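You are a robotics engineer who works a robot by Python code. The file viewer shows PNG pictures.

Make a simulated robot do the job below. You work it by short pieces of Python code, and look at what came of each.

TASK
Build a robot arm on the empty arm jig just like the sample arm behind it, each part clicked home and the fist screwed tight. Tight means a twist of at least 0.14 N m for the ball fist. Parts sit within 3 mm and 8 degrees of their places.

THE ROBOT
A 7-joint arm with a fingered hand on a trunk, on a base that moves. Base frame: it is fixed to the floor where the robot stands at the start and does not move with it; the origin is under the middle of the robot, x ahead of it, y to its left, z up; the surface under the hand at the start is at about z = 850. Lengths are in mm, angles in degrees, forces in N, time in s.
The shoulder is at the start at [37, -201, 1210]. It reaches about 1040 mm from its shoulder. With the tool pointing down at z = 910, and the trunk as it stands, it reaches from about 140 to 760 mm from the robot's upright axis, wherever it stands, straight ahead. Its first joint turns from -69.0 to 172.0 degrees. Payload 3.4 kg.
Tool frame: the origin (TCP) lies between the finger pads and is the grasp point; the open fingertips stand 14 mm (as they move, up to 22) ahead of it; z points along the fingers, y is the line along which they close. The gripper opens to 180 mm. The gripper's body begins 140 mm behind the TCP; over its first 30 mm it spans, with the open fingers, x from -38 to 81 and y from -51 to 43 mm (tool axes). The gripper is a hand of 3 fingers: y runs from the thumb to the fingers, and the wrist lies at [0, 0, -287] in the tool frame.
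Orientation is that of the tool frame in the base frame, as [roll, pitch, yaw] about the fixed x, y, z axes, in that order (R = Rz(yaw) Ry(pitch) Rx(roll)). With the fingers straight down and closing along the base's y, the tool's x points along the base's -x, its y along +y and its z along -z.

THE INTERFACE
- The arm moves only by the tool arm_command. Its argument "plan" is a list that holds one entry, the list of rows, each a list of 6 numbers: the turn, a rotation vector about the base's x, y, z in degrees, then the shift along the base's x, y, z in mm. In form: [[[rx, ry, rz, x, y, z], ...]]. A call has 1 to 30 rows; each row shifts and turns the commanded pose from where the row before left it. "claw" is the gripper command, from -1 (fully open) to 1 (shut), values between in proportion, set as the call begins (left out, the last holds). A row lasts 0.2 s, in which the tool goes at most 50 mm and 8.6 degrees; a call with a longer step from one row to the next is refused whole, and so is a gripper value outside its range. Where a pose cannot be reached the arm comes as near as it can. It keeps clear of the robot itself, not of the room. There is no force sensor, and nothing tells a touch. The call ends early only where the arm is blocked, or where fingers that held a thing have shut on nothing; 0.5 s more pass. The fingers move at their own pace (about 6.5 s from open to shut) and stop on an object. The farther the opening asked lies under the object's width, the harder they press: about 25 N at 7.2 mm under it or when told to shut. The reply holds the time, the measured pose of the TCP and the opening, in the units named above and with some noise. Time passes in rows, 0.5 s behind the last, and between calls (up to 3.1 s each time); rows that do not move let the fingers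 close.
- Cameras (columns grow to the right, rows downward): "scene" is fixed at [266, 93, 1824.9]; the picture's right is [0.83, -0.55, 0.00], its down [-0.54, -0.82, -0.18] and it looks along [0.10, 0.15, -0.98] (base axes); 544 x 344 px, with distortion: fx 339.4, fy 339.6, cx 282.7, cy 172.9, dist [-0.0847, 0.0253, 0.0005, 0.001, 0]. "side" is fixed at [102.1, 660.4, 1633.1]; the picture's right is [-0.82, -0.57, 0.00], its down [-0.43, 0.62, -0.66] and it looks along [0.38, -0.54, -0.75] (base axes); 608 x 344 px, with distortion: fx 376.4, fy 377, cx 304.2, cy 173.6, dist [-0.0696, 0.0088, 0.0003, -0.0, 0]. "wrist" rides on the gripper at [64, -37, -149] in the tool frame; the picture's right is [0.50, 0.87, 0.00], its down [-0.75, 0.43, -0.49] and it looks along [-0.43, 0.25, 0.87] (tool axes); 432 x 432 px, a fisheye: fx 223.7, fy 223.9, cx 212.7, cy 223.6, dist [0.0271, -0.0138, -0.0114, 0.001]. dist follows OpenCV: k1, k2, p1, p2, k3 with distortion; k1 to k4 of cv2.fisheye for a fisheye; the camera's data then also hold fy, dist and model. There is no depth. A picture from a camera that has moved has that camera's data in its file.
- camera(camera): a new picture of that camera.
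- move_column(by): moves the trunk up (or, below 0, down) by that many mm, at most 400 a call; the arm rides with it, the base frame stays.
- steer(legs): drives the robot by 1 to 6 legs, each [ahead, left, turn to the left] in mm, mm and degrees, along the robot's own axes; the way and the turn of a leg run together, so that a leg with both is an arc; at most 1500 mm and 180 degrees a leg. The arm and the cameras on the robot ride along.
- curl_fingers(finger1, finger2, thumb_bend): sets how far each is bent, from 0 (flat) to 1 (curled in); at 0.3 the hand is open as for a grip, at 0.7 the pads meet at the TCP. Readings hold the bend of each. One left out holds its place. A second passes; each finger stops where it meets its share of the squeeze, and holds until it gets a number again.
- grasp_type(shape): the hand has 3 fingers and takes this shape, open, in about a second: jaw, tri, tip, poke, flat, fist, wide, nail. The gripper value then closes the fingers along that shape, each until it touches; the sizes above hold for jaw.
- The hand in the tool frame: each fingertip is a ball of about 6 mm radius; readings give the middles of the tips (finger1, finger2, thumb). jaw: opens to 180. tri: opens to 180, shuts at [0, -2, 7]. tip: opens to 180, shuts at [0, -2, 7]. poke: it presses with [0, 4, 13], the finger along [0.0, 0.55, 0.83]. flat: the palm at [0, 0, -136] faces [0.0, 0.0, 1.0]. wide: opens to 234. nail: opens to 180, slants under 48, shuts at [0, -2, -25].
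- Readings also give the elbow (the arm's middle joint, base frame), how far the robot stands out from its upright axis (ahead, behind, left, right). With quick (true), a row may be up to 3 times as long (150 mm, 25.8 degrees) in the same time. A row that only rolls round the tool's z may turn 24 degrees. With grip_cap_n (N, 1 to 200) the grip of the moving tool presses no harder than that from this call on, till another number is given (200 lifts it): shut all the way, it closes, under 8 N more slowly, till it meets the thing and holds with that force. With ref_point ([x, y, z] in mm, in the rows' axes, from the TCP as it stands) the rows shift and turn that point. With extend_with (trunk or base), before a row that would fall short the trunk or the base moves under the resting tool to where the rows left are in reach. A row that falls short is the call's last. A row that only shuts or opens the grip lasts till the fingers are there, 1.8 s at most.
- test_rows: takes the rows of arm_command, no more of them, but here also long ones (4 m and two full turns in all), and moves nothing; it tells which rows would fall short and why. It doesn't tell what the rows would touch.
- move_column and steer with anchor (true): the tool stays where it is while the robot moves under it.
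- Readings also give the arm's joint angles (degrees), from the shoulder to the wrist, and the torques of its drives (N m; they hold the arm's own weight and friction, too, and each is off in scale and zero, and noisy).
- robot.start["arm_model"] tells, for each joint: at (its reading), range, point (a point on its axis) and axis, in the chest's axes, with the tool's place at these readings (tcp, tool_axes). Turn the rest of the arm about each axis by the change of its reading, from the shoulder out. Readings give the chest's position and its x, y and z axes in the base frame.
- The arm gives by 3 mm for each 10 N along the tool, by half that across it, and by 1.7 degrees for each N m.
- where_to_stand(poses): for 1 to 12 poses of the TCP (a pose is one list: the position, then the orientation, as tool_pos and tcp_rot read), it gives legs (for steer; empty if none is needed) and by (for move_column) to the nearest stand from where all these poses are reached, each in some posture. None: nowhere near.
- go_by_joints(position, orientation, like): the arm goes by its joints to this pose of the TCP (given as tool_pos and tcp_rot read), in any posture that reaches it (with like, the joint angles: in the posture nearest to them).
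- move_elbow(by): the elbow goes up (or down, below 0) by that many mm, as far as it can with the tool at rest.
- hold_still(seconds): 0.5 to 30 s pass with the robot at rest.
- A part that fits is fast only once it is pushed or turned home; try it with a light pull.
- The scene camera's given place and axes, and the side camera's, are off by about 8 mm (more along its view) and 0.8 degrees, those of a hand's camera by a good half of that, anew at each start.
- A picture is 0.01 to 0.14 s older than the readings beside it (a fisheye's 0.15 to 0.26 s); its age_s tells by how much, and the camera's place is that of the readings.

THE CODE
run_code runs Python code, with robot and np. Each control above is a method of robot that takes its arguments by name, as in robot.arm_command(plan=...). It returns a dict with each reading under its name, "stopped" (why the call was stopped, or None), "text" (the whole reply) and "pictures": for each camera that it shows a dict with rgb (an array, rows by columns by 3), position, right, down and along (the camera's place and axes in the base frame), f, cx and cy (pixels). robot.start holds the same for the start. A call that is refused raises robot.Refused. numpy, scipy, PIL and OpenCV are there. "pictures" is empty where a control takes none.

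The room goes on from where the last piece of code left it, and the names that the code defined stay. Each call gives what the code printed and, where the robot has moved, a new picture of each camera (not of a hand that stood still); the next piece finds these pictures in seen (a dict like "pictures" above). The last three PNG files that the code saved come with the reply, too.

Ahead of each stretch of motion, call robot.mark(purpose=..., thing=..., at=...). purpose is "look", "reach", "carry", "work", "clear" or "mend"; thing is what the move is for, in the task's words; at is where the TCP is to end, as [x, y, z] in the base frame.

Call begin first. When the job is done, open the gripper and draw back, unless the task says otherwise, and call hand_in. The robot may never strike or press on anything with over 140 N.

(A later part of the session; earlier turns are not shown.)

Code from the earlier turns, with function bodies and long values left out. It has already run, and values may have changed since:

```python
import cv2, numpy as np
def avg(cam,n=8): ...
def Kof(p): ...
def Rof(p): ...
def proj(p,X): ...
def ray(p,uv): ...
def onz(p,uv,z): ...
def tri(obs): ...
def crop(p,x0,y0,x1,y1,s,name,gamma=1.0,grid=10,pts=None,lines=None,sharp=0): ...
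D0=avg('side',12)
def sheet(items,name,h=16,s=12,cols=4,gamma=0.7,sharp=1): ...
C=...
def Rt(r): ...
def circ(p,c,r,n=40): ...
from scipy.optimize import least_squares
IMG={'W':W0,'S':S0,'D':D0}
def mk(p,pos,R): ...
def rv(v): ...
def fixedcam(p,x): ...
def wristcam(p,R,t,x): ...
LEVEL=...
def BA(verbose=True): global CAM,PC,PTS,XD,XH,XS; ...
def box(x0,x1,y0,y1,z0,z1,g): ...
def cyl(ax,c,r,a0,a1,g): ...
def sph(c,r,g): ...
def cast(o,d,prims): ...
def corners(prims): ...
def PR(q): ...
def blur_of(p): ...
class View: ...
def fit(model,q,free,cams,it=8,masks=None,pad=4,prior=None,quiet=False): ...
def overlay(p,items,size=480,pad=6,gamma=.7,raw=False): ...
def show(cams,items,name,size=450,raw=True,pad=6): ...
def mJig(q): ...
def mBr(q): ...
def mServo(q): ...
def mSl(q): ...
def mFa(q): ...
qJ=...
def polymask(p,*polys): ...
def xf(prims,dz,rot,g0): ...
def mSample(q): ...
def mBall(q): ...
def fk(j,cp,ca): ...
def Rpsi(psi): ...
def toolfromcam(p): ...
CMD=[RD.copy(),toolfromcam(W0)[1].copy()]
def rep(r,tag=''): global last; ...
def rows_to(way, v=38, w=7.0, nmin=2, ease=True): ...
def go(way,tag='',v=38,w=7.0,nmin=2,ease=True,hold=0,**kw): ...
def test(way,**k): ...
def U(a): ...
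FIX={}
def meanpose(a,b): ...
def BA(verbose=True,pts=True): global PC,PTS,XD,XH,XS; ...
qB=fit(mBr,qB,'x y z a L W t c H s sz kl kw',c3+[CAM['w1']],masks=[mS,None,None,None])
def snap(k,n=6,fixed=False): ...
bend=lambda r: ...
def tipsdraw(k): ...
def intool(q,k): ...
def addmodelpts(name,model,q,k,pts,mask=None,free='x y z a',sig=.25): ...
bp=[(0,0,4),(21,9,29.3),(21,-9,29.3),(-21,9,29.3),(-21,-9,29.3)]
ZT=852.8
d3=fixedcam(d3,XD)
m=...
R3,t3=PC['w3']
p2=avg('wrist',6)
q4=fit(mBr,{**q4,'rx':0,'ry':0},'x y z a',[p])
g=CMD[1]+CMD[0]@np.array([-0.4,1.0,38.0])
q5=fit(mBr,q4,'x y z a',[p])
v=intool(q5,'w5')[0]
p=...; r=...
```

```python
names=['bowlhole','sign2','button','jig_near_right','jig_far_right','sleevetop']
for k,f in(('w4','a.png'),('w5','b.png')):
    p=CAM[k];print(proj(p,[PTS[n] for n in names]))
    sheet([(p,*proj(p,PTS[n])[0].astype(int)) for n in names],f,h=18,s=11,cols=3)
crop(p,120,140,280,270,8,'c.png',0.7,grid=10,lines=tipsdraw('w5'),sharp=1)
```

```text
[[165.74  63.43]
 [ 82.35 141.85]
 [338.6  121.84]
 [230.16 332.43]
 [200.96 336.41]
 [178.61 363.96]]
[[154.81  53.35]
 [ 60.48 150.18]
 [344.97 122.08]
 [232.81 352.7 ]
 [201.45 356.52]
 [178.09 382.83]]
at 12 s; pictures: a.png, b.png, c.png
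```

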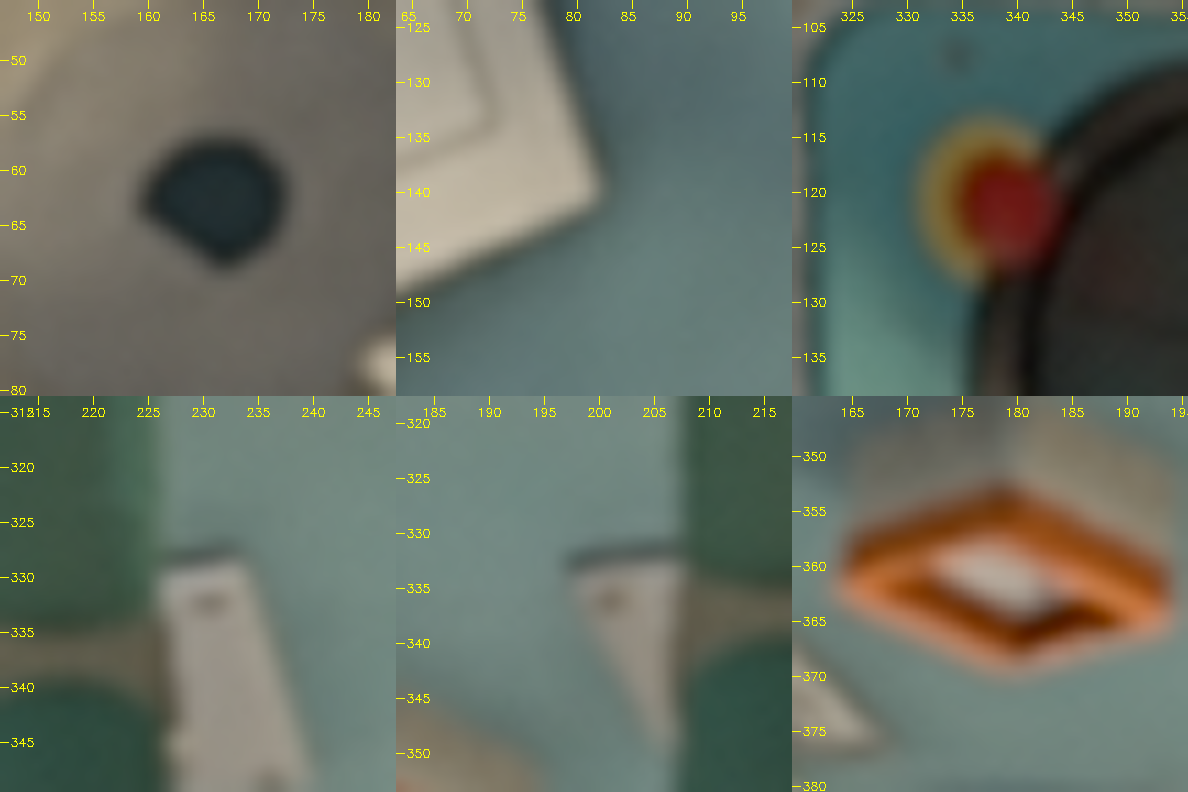

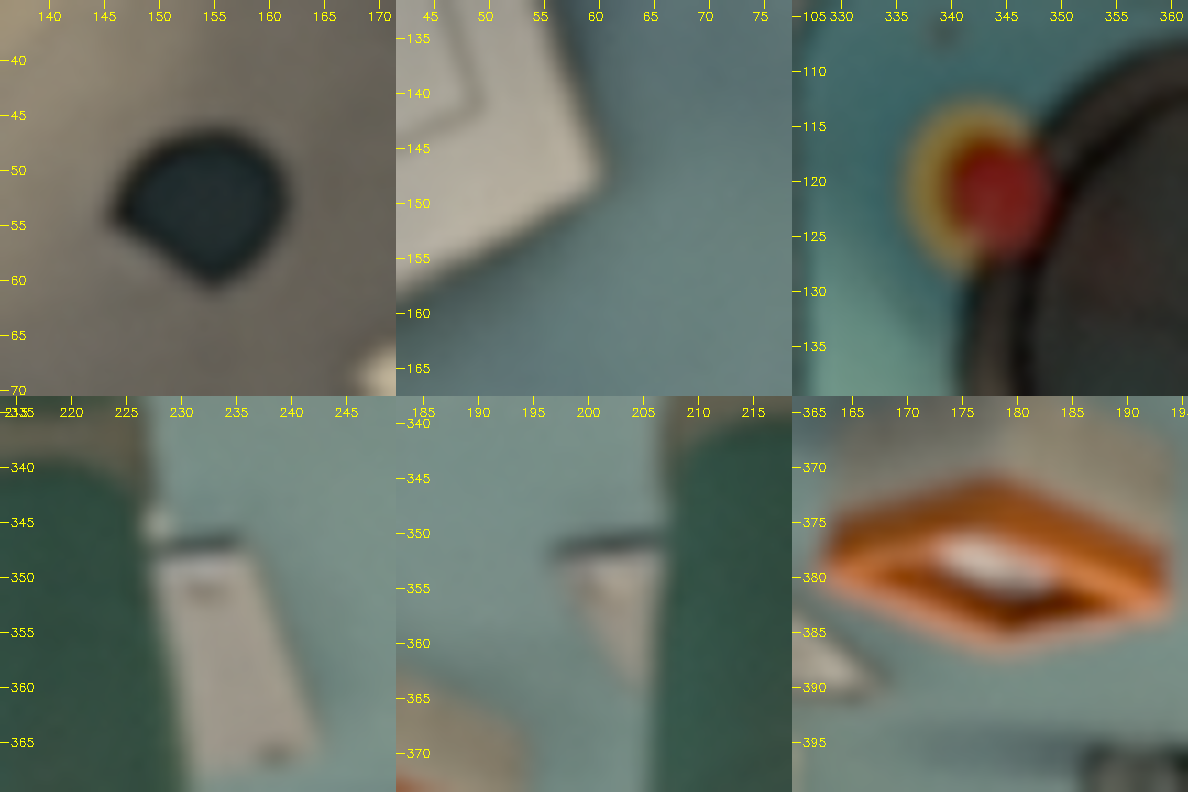

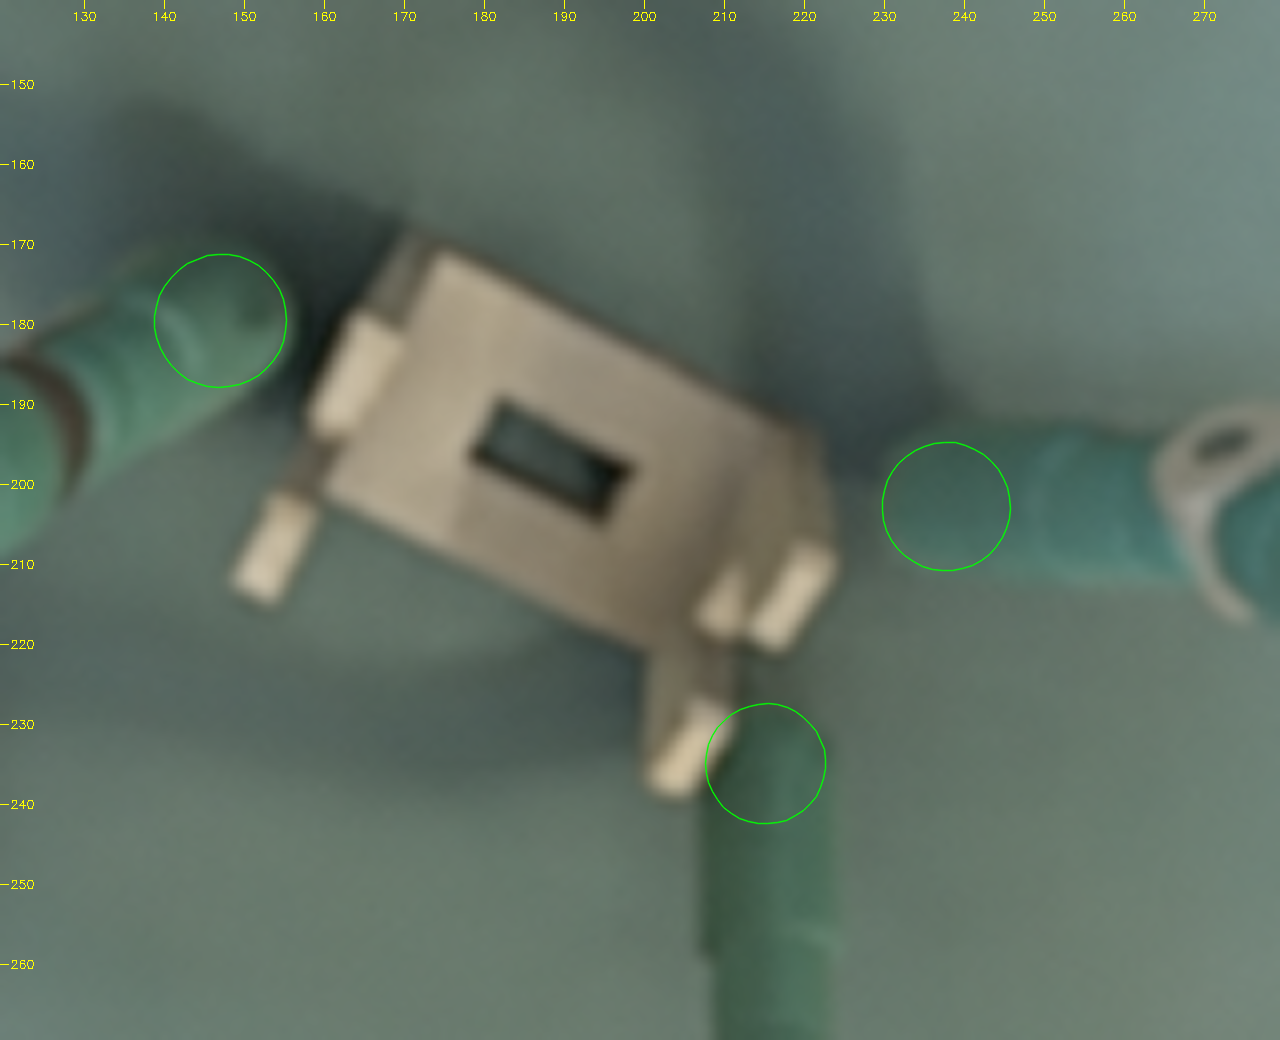

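```python
for n,uv in dict(bowlhole=(166.2,62.9),sign2=(82.9,141.1),button=(339.0,121.4),jig_near_right=(230.4,332.3),jig_far_right=(201.1,336.0),jig_near_left=(235.9,348.6),sleevetop=(179.0,363.5)).items(): C[n]['w4']=uv
for n,uv in dict(bowlhole=(154.0,53.6),sign2=(60.8,148.8),button=(344.6,121.4),jig_near_right=(232.0,351.3),jig_far_right=(200.9,355.1),jig_near_left=(238.4,366.1),sleevetop=(178.0,381.5)).items(): C[n]['w5']=uv
FIX['w5']=(avg('scene',6),avg('side',6))
for k in('w4','w5'): addmodelpts('bs',mBr,q5,k,bp,None,sig=.4)
keep=CAM['D'];CAM['D']=fixedcam(FIX['w5'][1],XD)
mD=polymask(D0,[(315,120),(326,120),(327,140),(332,146),(332,158),(315,158)],[(343,145),(360,135),(360,160),(343,160)])
qq=addmodelpts('bs',mBr,{**q5,'z':852.5},'D',bp,mD,'x y',sig=.4);show([CAM['D']],[(mBr,qq)],'a.png',600,pad=14);CAM['D']=keep
BA()
print(PC['w5'][0].T@(PTS['bs0']-[0,0,4]-PC['w5'][1]))
```

```text
x=506.03(0.04) y=-45.18(0.06) z=850.84(0.16) a=141.63(0.11) rms 5.7
x=507.18(0.02) y=-46.06(0.04) z=850.03(0.08) a=141.68(0.06) rms 6.1
x=507.11(0.21) y=-45.80(0.28) rms 5.1
S {'jig_far_right': (0.2, 0.7)} rms 0.22
D {'sign2': (-0.6, 0.1)} rms 0.16
W {'yeltop': (-0.1, -0.8)} rms 0.23
w1 {} rms 0.17
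w2 {'jig_near_left': (0.6, -0.0)} rms 0.22
w4 {} rms 0.12
w5 {} rms 0.11
ft S W [-0.6 -0.5]; ft w1 w1 [ 0.7 -0. ]; ft S w1 [ 0.9 -0.3]; ft D w1 [1.  0.1]; ft D w1 [0.6 0.1]; 
S [ 7.27  1.52 -5.47  0.09 -0.37 -0.43] D [ 7.6   0.27  1.35  0.32 -0.52  0.03] 
H [ 4.31 -6.93 -2.24 -0.33  0.22 -0.24] [0.5  0.51 0.49 0.14 0.14 0.13]
pose W [-0.3  -0.05 -0.49  0.03  0.04 -0.12] [ 394.3    94.65 1162.11]
pose w1 [ 0.13 -0.44 -1.01 -0.04  0.04 -0.02] [481.63 -21.96 954.63]
pose w2 [ 0.01  0.04  0.66 -0.02 -0.04  0.18] [482.98 -21.64 880.36]
pose w4 [ 0.54 -0.11 -0.22  0.03 -0.02  0.03] [488.03 -31.6  904.47]
pose w5 [-0.61  0.54  1.28  0.03 -0.   -0.01] [487.18 -30.   868.14]
jig_far_right [541.28 203.1  855.77] [0.8 1.  1.1]
jig_near_right [493.71 198.11 856.08] [0.7 0.9 1. ]
jig_near_left [488.09 257.65 855.42] [0.8 1.1 1.1]
jig_far_left [535.4 262.7 855.7] [1.  1.1 1.1]
ball [606.37 -26.25 872.08] [1.2 1.  2.1]
sball [ 681.2   357.13 1033.76] [1.4 1.4 1.4]
stud [421.79 474.14 908.28] [2.7 2.3 5.2]
redtop [603.08 449.44 892.68] [1.5 1.6 1.5]
bluetop [418.48 413.7  893.25] [1.2 1.4 1.4]
yeltop [445.18 329.25 893.88] [1.1 1.2 1.4]
sleevetop [590.94 260.15 878.05] [1.  1.4 1.3]
s_scr_nl [655.33 383.65 855.84] [1.5 1.5 1.1]
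s_scr_nr [661.49 324.17 855.82] [1.4 1.4 1.1]
button [ 91.19 -50.91 408.57] [2.3 1.8 3.7]
nut [ 484.89 -232.65  864.92] [1.1 2.5 4.2]
sign1 [542.57 561.41 854.19] [2.1 2.2 2.2]
bowl [ 512.29 -159.4   882.22] [1.8 2.2 4. ]
bowlhole [ 511.97 -158.91  854.81] [0.7 0.9 1.9]
gear [482.79 556.84 867.65] [1.9 2.  2.5]
mat1 [504.56 532.91 855.21] [1.6 1.8 1.7]
mat2 [465.17 529.72 854.39] [1.6 1.8 1.7]
sign2 [ 607.02 -108.67  854.41] [1.5 0.7 2.1]
br0 [501.39 -38.01 856.8 ] [0.6 0.6 1.4]
br1 [479.65 -31.38 882.16] [0.5 0.6 1.2]
br2 [491.25 -17.65 881.93] [0.5 0.6 1.2]
br3 [511.46 -58.36 882.24] [0.6 0.6 1.4]
br4 [523.13 -44.64 881.91] [0.6 0.6 1.3]
bs0 [506.46 -45.8  856.09] [0.6 0.7 1.6]
bs1 [484.5  -39.92 881.34] [0.5 0.7 1.4]
bs2 [495.61 -25.85 881.28] [0.5 0.8 1.4]
bs3 [517.23 -65.84 881.43] [0.6 0.7 1.6]
bs4 [528.35 -51.77 881.34] [0.7 0.7 1.5]
[  0.38 -24.96  16.  ]
at 12 s; pictures: a.png
```

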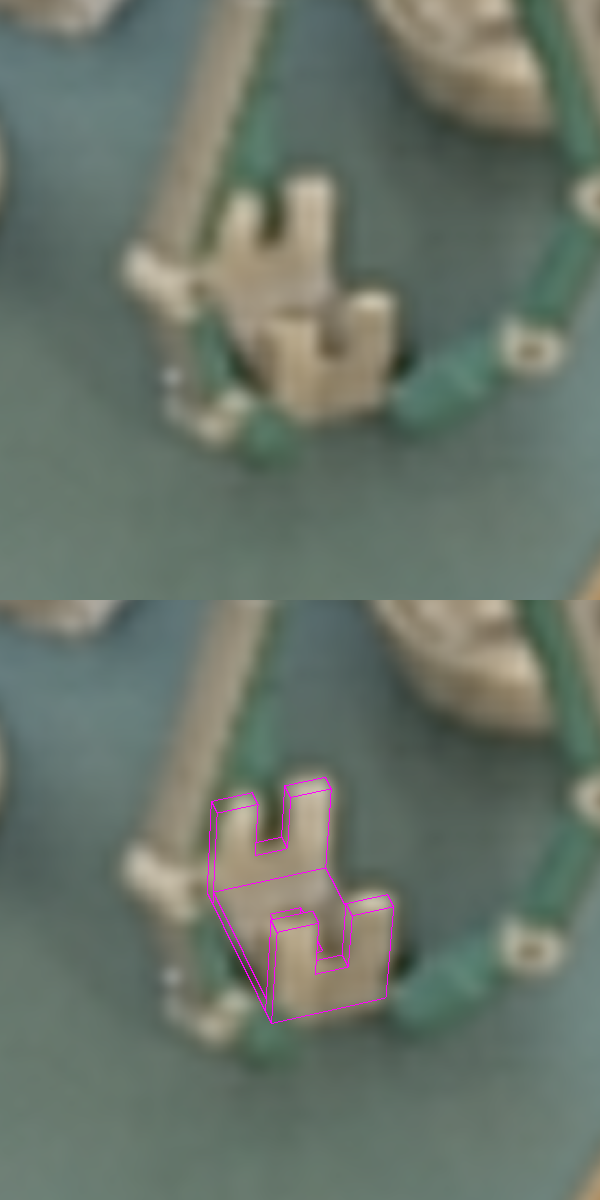

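```python
ZT=851.8
r=robot.curl_fingers(finger1=0.682,finger2=0.682,thumb_bend=0.52);rep(r,'gripB')
p=snap('w6')
crop(p,120,140,280,270,8,'a.png',0.7,grid=10,lines=tipsdraw('w6'),sharp=1)
q6=fit(mBr,q5,'x y z a rx ry',[p],prior=dict(rx=10,ry=10));print(intool(q6,'w6'))
show([p],[(mBr,q6)],'b.png',600)
```

```text
gripB t 13.2 stop None pos [487.  -30.4 866.4] d [-0.2 -0.2 -1.4] drot [ 0.12  0.16 -0.  ]
   gap 40.0 bend [0.68, 0.68, 0.51] tips [[9.9, 6.3, 6.8], [-9.1, 6.7, 7.0], [-0.3, -48.0, 7.0]] 
   j [97.9, 29.4, -104.0, 98.5, -87.9, 77.9, 106.9] tq [20.27, 2.1, 9.43, 1.59, 0.62, 0.15, 0.23]
w6 tool [487.23 -30.59 866.79] cam d [ 0.26 -0.58 -0.61] [ 0.07  0.02 -0.05]
x=506.78(0.05) y=-46.23(0.08) z=851.06(0.16) a=142.71(0.14) rx=0.59(0.22) ry=-0.19(0.21) rms 6.8
(array([  0.1 , -25.07,  15.68]), array([[ 0.02,  1.  ,  0.01],
       [ 1.  , -0.02, -0.  ],
       [-0.  ,  0.01, -1.  ]]))
at 13 s; pictures: scene, wrist, side, a.png, b.png
```

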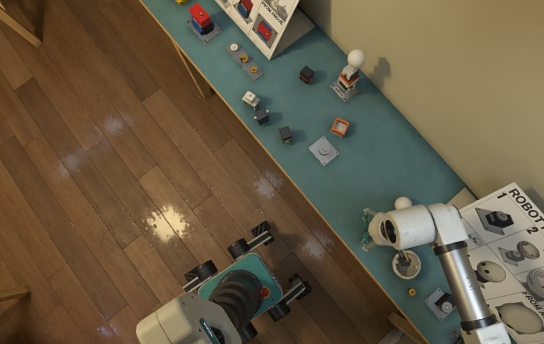

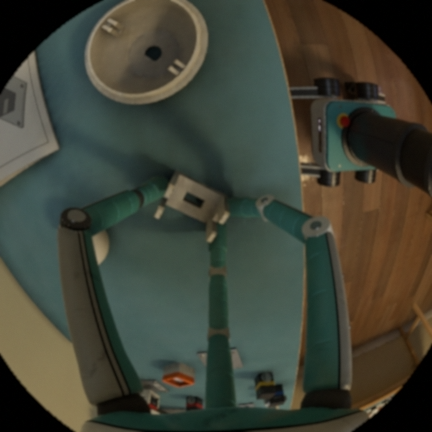

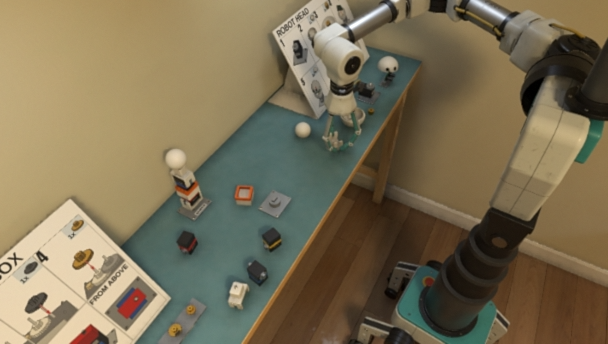

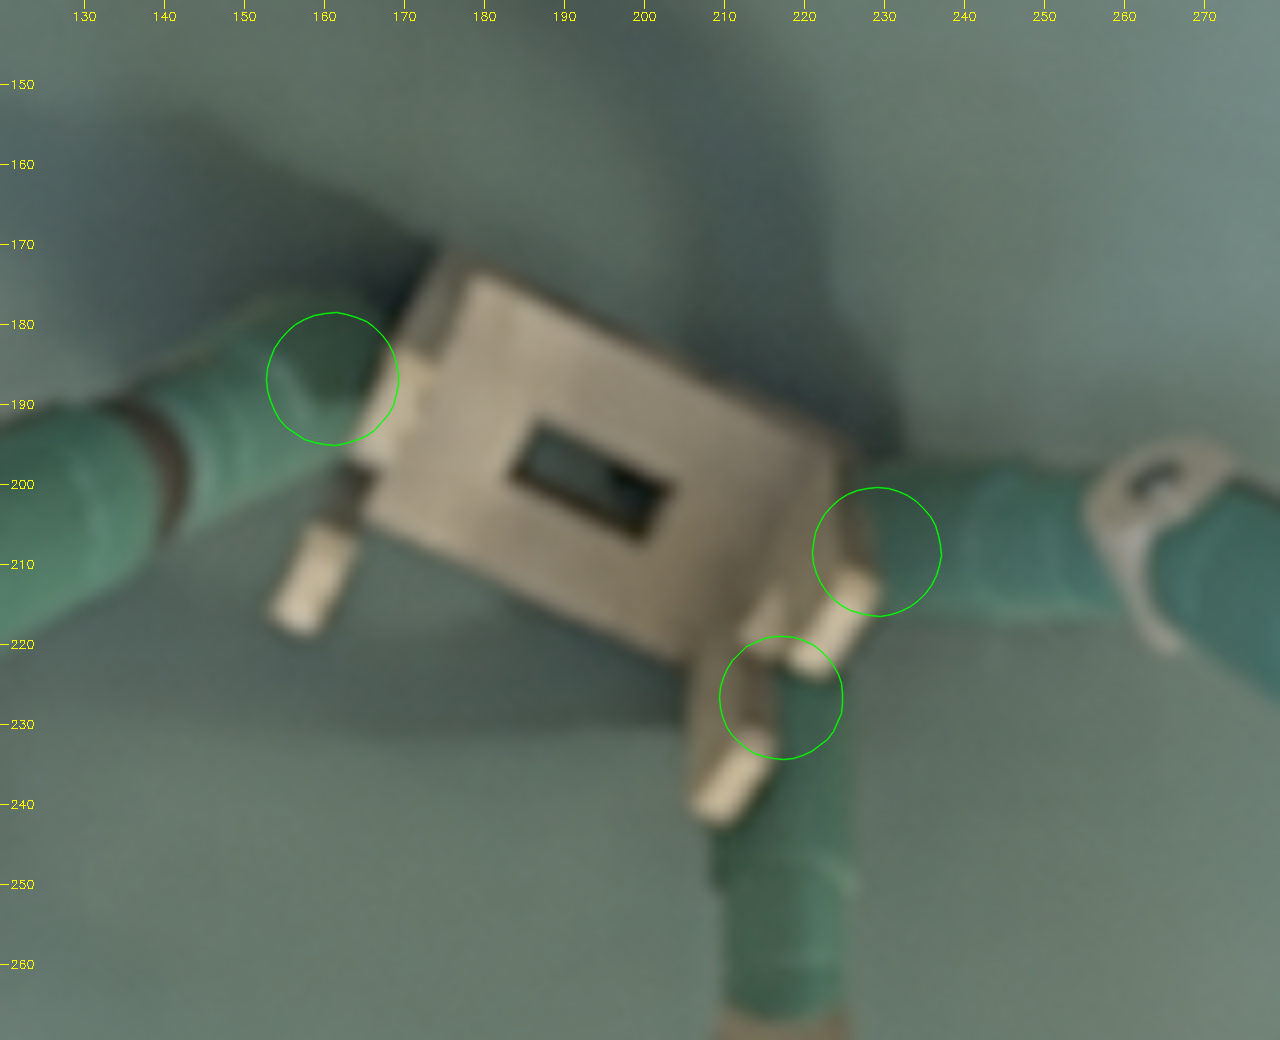

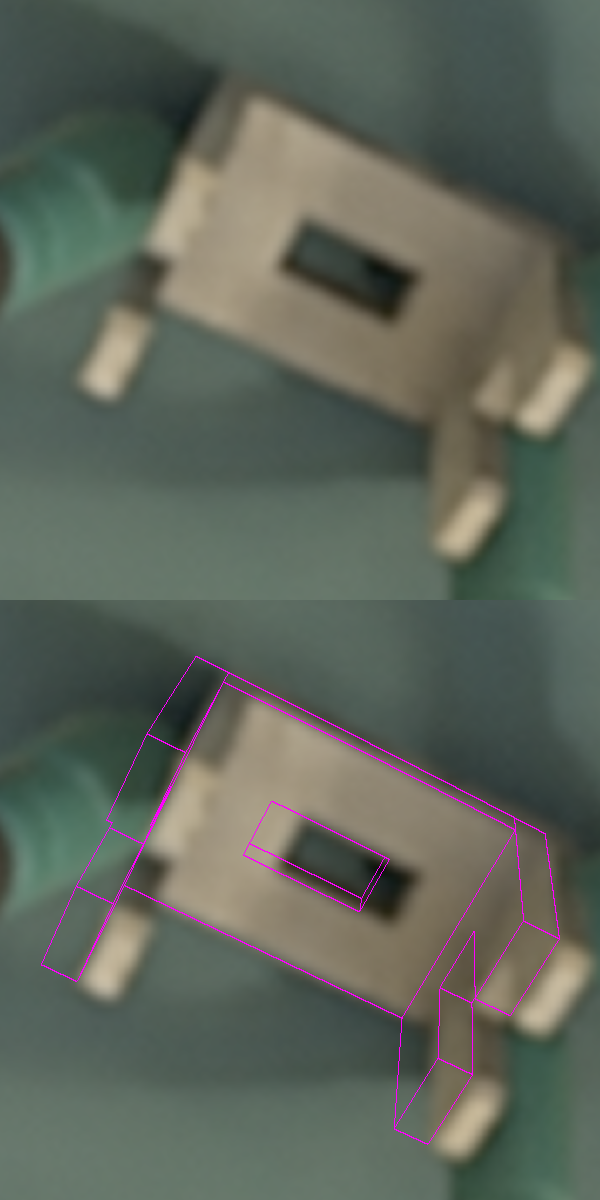

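```python
def coarse(model,q,cams,rng=5,step=1.25,masks=None):
    Vs=[View(p,model,q,10,None if masks is None else masks[i],ss=1,bg=25) for i,p in enumerate(cams)];best=(1e18,q)
    for dx in np.arange(-rng,rng+.01,step):
        for dy in np.arange(-rng,rng+.01,step):
            qq={**q,'x':q['x']+dx,'y':q['y']+dy};e=sum((v.res(model,qq)**2).sum() for v in Vs)
            if e<best[0]:best=(e,qq)
    return best[1]
def setpose(q,R,t):
    z=R[:,2];ax=np.cross([0,0,1],z);n=np.linalg.norm(ax);w=np.degrees(np.arcsin(n))*ax/max(n,1e-9);R2=rv(w).T@R
    return {**q,'x':t[0],'y':t[1],'z':t[2],'rx':w[0],'ry':w[1],'a':np.degrees(np.arctan2(R2[1,0],R2[0,0]))}
def carried(q,k0,k1):
    t,R=intool(q,k0);R1,t1=PC[k1];return setpose(q,R1@R,R1@t+t1)
q6=fit(mBr,coarse(mBr,q5,[p]),'x y z a rx ry',[p],prior=dict(rx=10,ry=10));print(intool(q6,'w6'))
robot.mark(purpose='carry',thing='lower bracket of the robot arm',at=[513,250.5,925])
r=go([(CMD[0],CMD[1]+[0,0,12]),(Rpsi(44),CMD[1]+[3,0,30]),(Rpsi(6),np.array([512,-27,925.]))],'lift',v=12,w=7.5)
assert 35<r['finger_gap']<45
r=robot.steer(legs=[[0,277,0]]);rep(r,'steer');print(r['robot x, y, heading'])
r=robot.hold_still(seconds=0.5);rep(r,'hold')
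p=snap('w7',fixed=True)
crop(p,0,0,432,432,3,'a.png',0.8,grid=20,pts=proj(p,[v for k,v in PTS.items() if k[:2] not in('br','bs')]),sharp=1)
crop(p,120,120,280,270,8,'b.png',0.7,grid=10,sharp=1)
```

```text
x=503.61(0.05) y=-44.28(0.06) z=851.66(0.09) a=142.00(0.08) rx=-1.22(0.11) ry=-1.27(0.11) rms 6.0
(array([  0.55, -21.37,  15.08]), array([[ 0.01,  1.  , -0.  ],
       [ 1.  , -0.01,  0.03],
       [ 0.03, -0.  , -1.  ]]))
lift t 15.9 stop None pos [513.6 -26.7 924.5] d [ 1.6  0.3 -0.5] drot [ 0.3   0.03 -0.2 ]
   gap 41.7 bend [0.68, 0.69, 0.49] tips [[9.7, 4.0, 7.1], [-8.3, 3.1, 6.7], [0.0, -52.5, 6.5]] 
   j [103.3, 28.5, -102.9, 94.4, -82.0, 81.1, 148.5] tq [21.33, 2.12, 9.77, 1.0, 0.63, 0.23, 0.29]
steer t 34.7 stop None pos [513.1 246.5 922.9] d [  1.1 273.5  -2.1] drot [ 0.09  0.11 -0.2 ]
   gap 40.9 bend [0.68, 0.68, 0.48] tips [[8.9, 4.6, 6.5], [-9.1, 5.5, 7.2], [1.1, -49.9, 5.1]] 
   j [103.3, 28.2, -103.0, 94.1, -82.0, 81.3, 148.4] tq [20.95, 2.09, 9.52, 1.12, 0.61, 0.12, 0.24]
[1.9, 268.9, 0.0]
hold t 35.2 stop None pos [513.1 246.5 922.9] d [  1.1 273.5  -2.1] drot [ 0.09  0.11 -0.2 ]
   gap 36.4 bend [0.68, 0.68, 0.56] tips [[9.1, 5.8, 7.2], [-10.7, 5.9, 8.2], [-0.3, -44.3, 10.5]] 
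   j [103.3, 28.2, -103.0, 94.2, -82.0, 81.3, 148.3] tq [20.71, 2.31, 9.38, 0.83, 0.65, 0.13, 0.25]
w7 tool [513.04 247.45 923.26] cam d [  0.99 275.41  -1.38] [ 0.09 -0.05 -0.11]
at 35 s; pictures: scene, wrist, side, a.png, b.png
```

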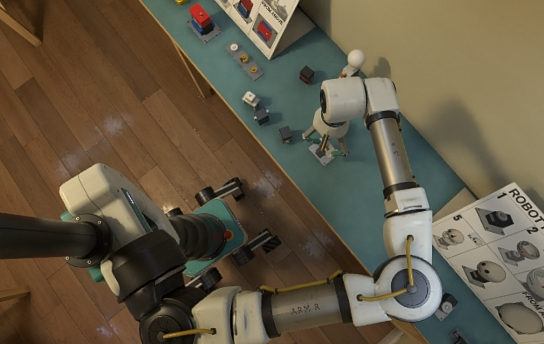

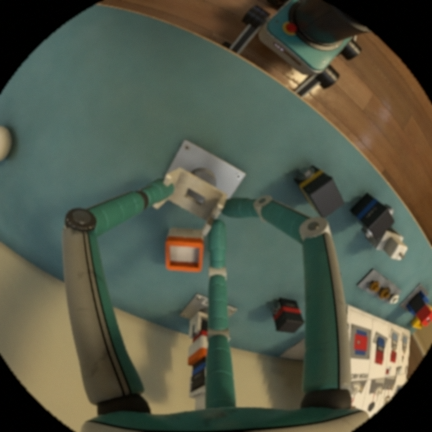

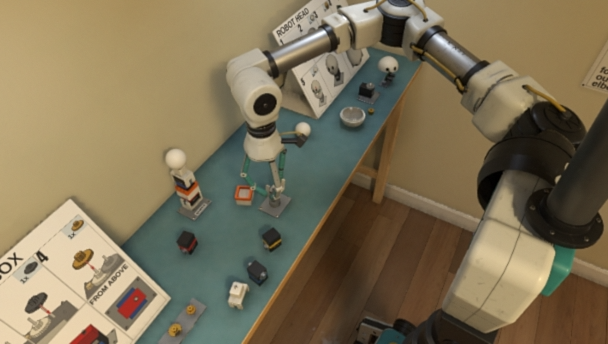

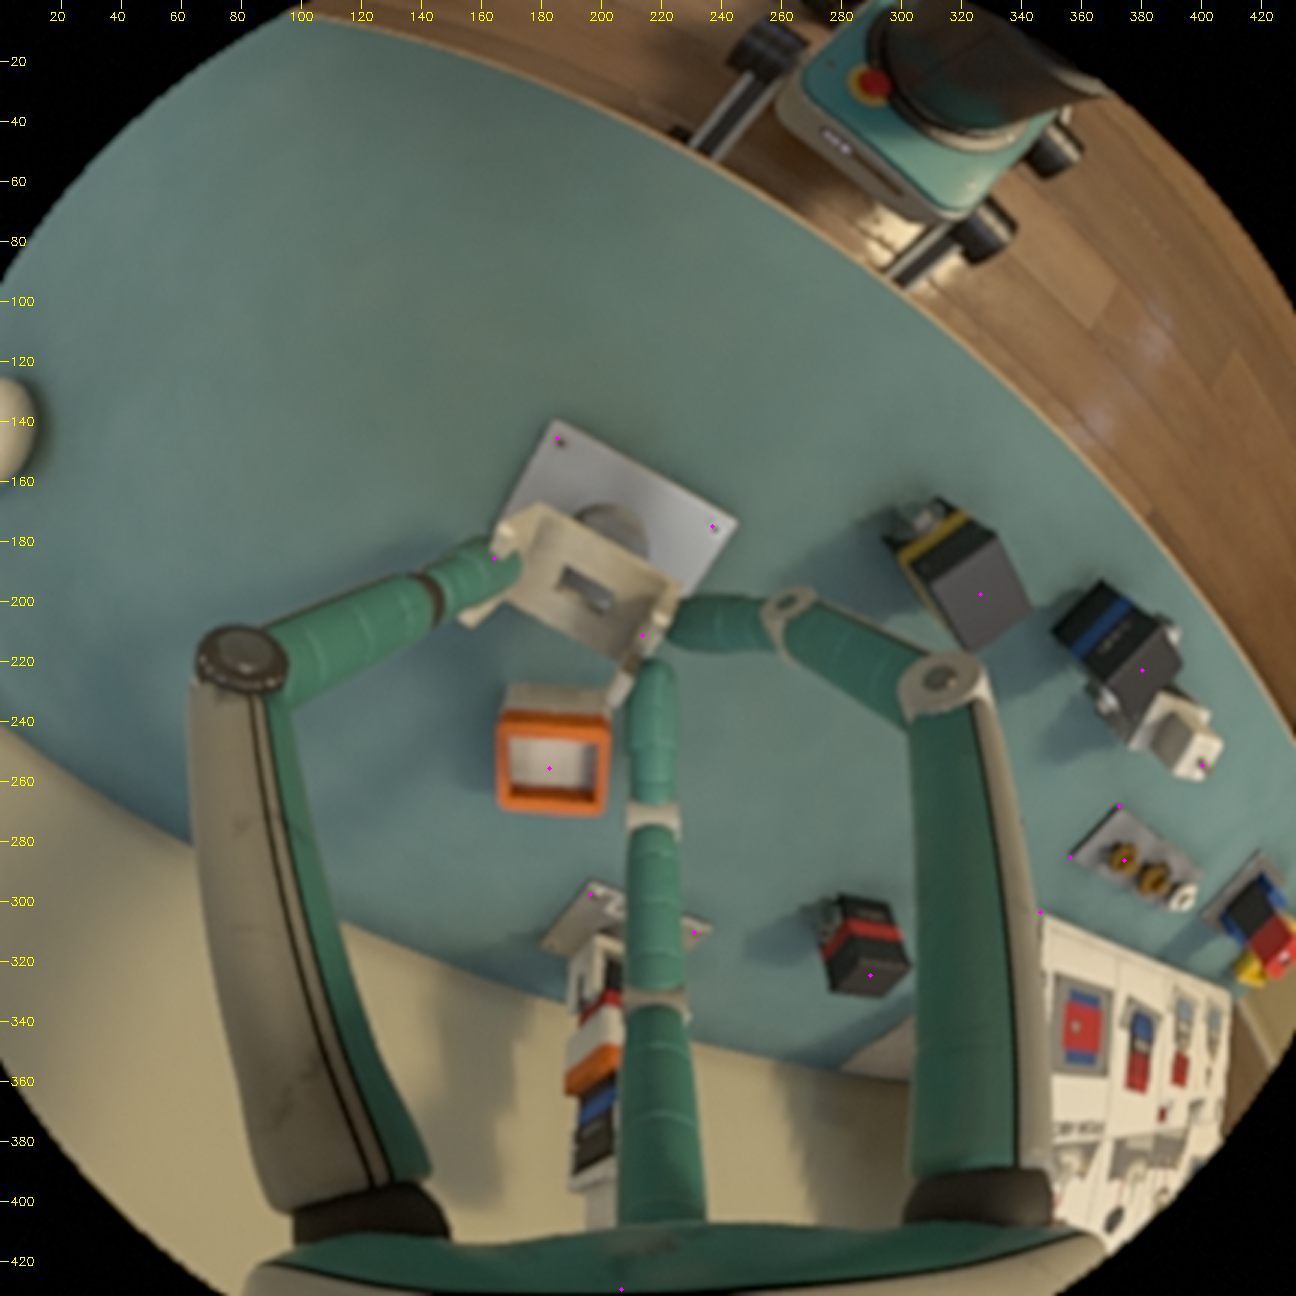

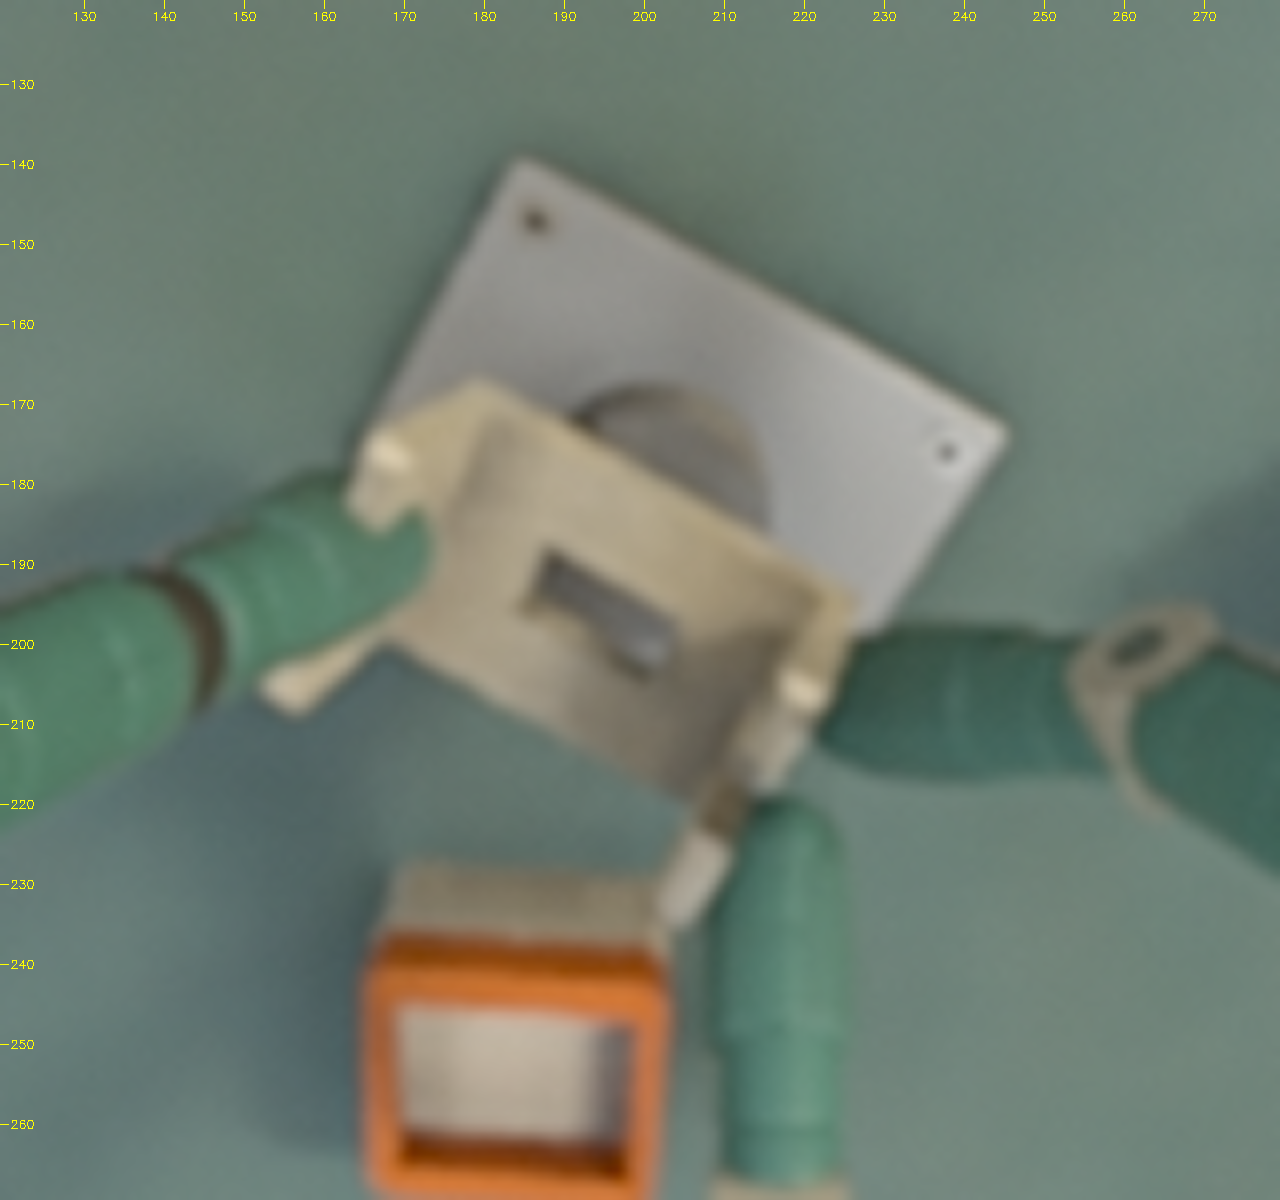

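```python
p=CAM['w7']
def pnp(q,p,pairs,free='x y z a rx ry'):
    free=free.split()
    def f(x):
        R,t=PR({**q,**dict(zip(free,x))});return np.concatenate([proj(c,R@np.array(a,float)+t)[0]-b for c,a,b in [(p,*z) if len(z)==2 else z for z in pairs]])
    s=least_squares(f,[q.get(k,0) for k in free]);print('pnp',s.x,np.abs(s.fun).max().round(1));return {**q,**dict(zip(free,s.x))}
q7=carried(q6,'w6','w7');print({k:round(float(q7[k]),1) for k in 'x y z a rx ry'.split()})
q7=pnp(q7,p,[((0,0,4),(194.5,196.5)),((21,9,29.3),(217,212.5)),((21,-9,29.3),(206,229.5)),((-21,9,29.3),(167,181)),((-21,-14,29.3),(155,207.5)),((-19,-14,4),(168,200)),((-23,14,0),(179,167))])
m=polymask(p,[(110,198),(140,190),(162,177),(163,184),(167,186),(172,182),(174,189),(170,195),(152,204),(120,225)])
q7=fit(mBr,q7,'x y z a rx ry',[p],masks=[m],prior=dict(rx=10,ry=10));print(intool(q7,'w7'))
s7,d7=fixedcam(FIX['w7'][0],XS),fixedcam(FIX['w7'][1],XD)
show([p,s7,d7],[(mBr,q7)],'b.png',550,pad=12)
```

```text
{'x': 514.7, 'y': 226.2, 'z': 908.1, 'a': 96.3, 'rx': -1.8, 'ry': 0.0}
pnp [515.27 228.2  899.02  97.03  10.97   0.49] 1.3
x=515.26(0.06) y=226.86(0.07) z=899.31(0.10) a=98.10(0.14) rx=9.54(0.21) ry=-1.55(0.22) rms 6.6
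(array([ -0.11, -20.75,  23.92]), array([[ 0.04,  1.  ,  0.04],
       [ 0.99, -0.04, -0.16],
       [-0.16,  0.05, -0.99]]))
at 35 s; pictures: b.png
```

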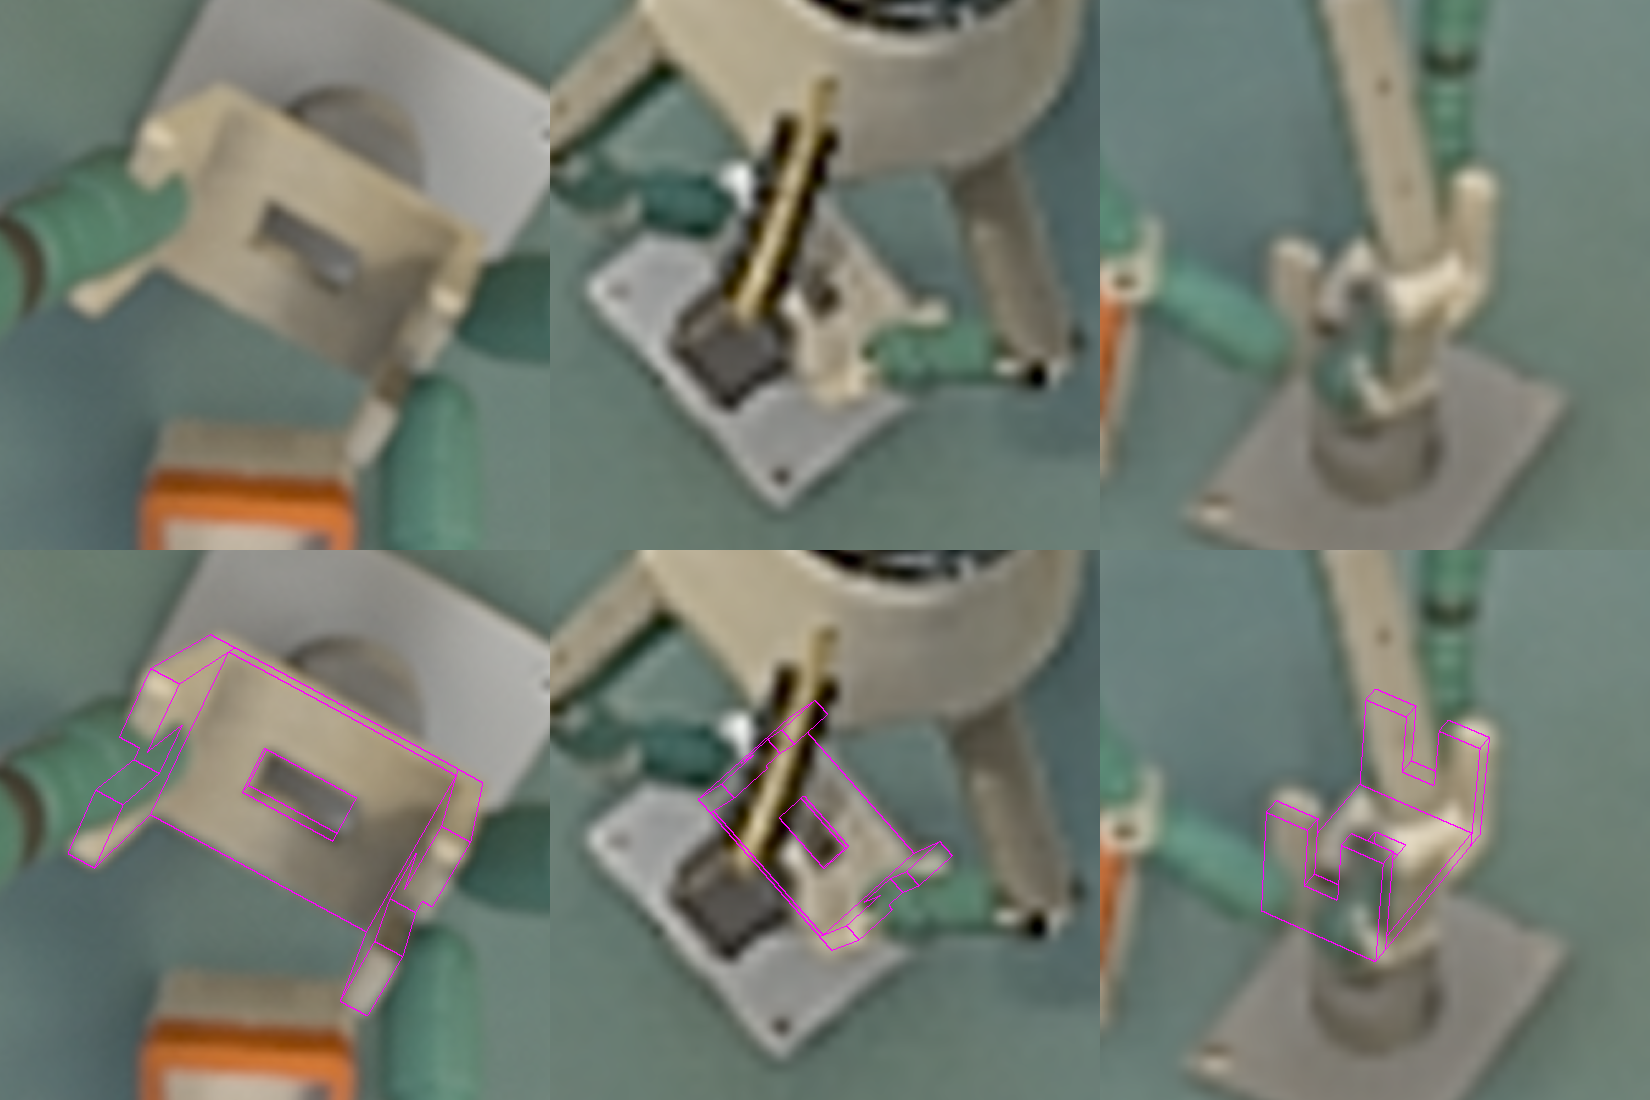

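```python
pp=avg('wrist',4);print(np.abs(pp['rgb']-IMG['w7']['rgb'])[160:240,140:240].mean())
for n,uv in dict(jig_near_right=(186.4,147.1),jig_near_left=(237.8,176.0),sleevetop=(184.0,255.6)).items(): C[n]['w7']=uv
names=['yeltop','redtop','bluetop','mat1','mat2','gear','stud','s_scr_nl']
print(proj(p,[PTS[n] for n in names]))
sheet([(p,*proj(p,PTS[n])[0].astype(int)) for n in names],'a.png',h=22,s=9,cols=4)
crop(d7,245,165,305,225,16,'b.png',0.7,sharp=1)
```

```text
1.7900694444444443
[[326.48 197.75]
 [289.76 324.63]
 [380.18 222.89]
 [356.24 285.17]
 [372.62 268.23]
 [374.36 286.4 ]
 [400.48 254.74]
 [231.15 310.21]]
at 35 s; pictures: a.png, b.png
```

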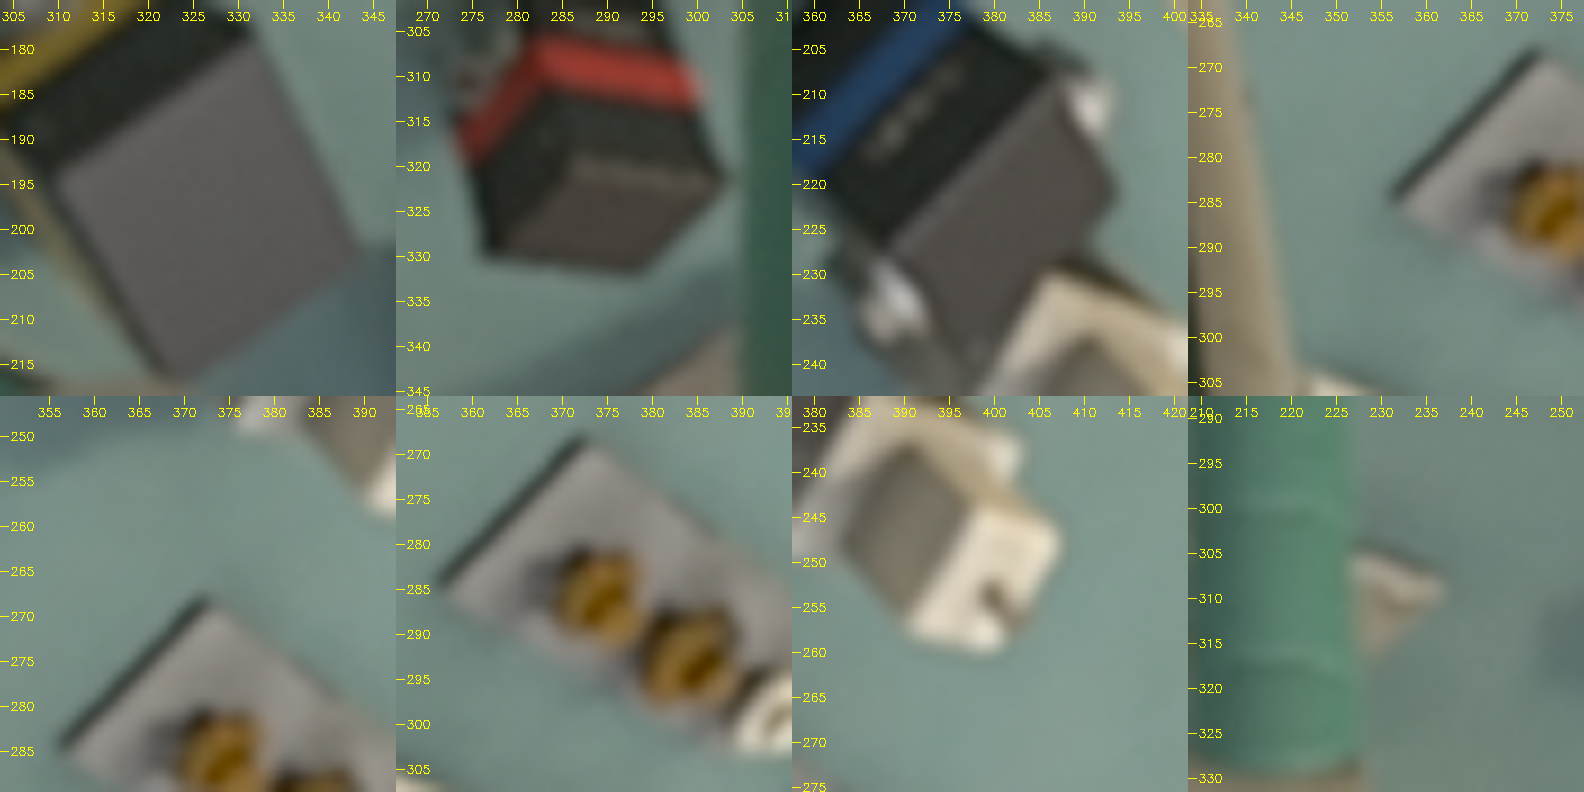

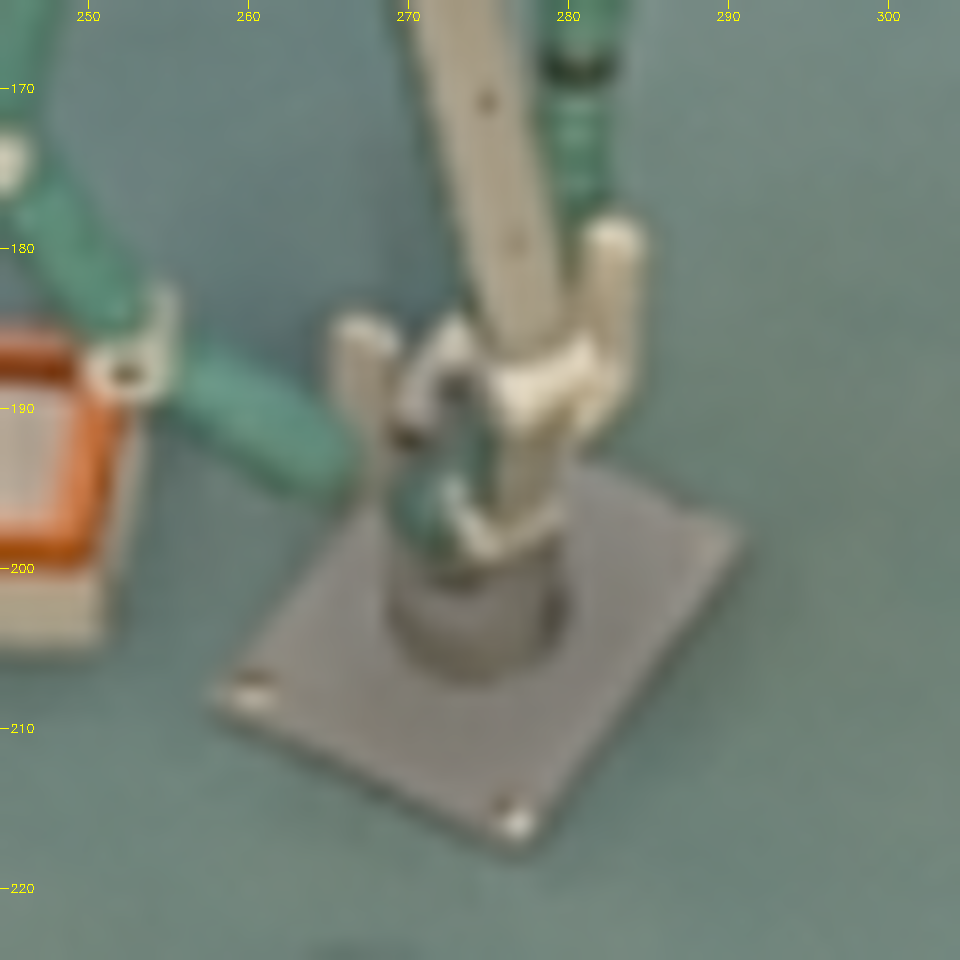

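```python
for n,uv in dict(yeltop=(327.0,198.5),redtop=(289.9,325.4),mat1=(356.0,285.4),mat2=(372.8,268.0),gear=(374.2,286.0)).items(): C[n]['w7']=uv
h7=intool(q7,'w7')
BA(pts=False)
JC=np.mean([PTS[n] for n in LEVEL[0][:4]],0);print(JC)
q7=setpose(q7,PC['w7'][0]@h7[1],PC['w7'][0]@h7[0]+PC['w7'][1]);print(PR(q7)[1])
S1=fixedcam(FIX['w1'][0],XS)
qJ=fit(mJig,{**qJ,'z':ZT,'kl':14.5,'kw':7,'hk':22},'x y a L W t r hb hk',[S1,CAM['D'],CAM['W']],it=6)
show([S1,CAM['D'],CAM['W']],[(mJig,qJ)],'a.png')
show([CAM['w7']],[(mJig,qJ),(mBr,q7)],'b.png',700)
```

```text
S {'jig_far_right': (0.2, 0.7)} rms 0.22
D {'sign2': (-0.6, 0.1)} rms 0.18
W {'yeltop': (-0.1, -0.8)} rms 0.25
w1 {} rms 0.17
w2 {'jig_near_left': (0.6, -0.0)} rms 0.22
w4 {} rms 0.12
w5 {} rms 0.1
w7 {} rms 0.19
ft S W [-0.6 -0.6]; ft D W [ 0.6 -0.1]; ft w1 w1 [0.7 0. ]; ft S w1 [ 0.9 -0.3]; ft D w1 [ 1. -0.]; ft D w1 [0.6 0. ]; 
S [ 7.4   1.67 -4.19  0.1  -0.35 -0.42] D [ 6.98  1.33  3.04  0.35 -0.5   0.05] 
H [ 4.21 -7.   -2.34 -0.34  0.26 -0.22] [0.46 0.48 0.48 0.13 0.13 0.11]
pose W [-0.28  0.24 -0.29  0.03  0.02 -0.1 ] [ 394.32   94.94 1162.31]
pose w1 [ 0.23 -0.29 -1.08 -0.03  0.03 -0.03] [481.74 -21.82 954.57]
pose w2 [ 0.06  0.14  0.49 -0.02 -0.04  0.18] [483.03 -21.55 880.2 ]
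pose w4 [ 0.63 -0.04 -0.31  0.02 -0.02  0.03] [488.12 -31.53 904.38]
pose w5 [-0.54  0.6   1.08  0.03 -0.   -0.02] [487.25 -29.94 867.95]
pose w7 [-0.31 -0.73  0.14  0.    0.02 -0.02] [512.74 246.73 923.4 ]
[514.88 231.17 855.09]
[514.94 226.13 899.45]
x=514.86(0.07) y=231.20(0.07) a=95.30(0.17) L=70.94(0.13) W=55.72(0.11) t=3.32(0.17) r=14.93(0.11) hb=17.84(0.45) hk=23.86(0.70) rms 3.8
at 35 s; pictures: a.png, b.png
```

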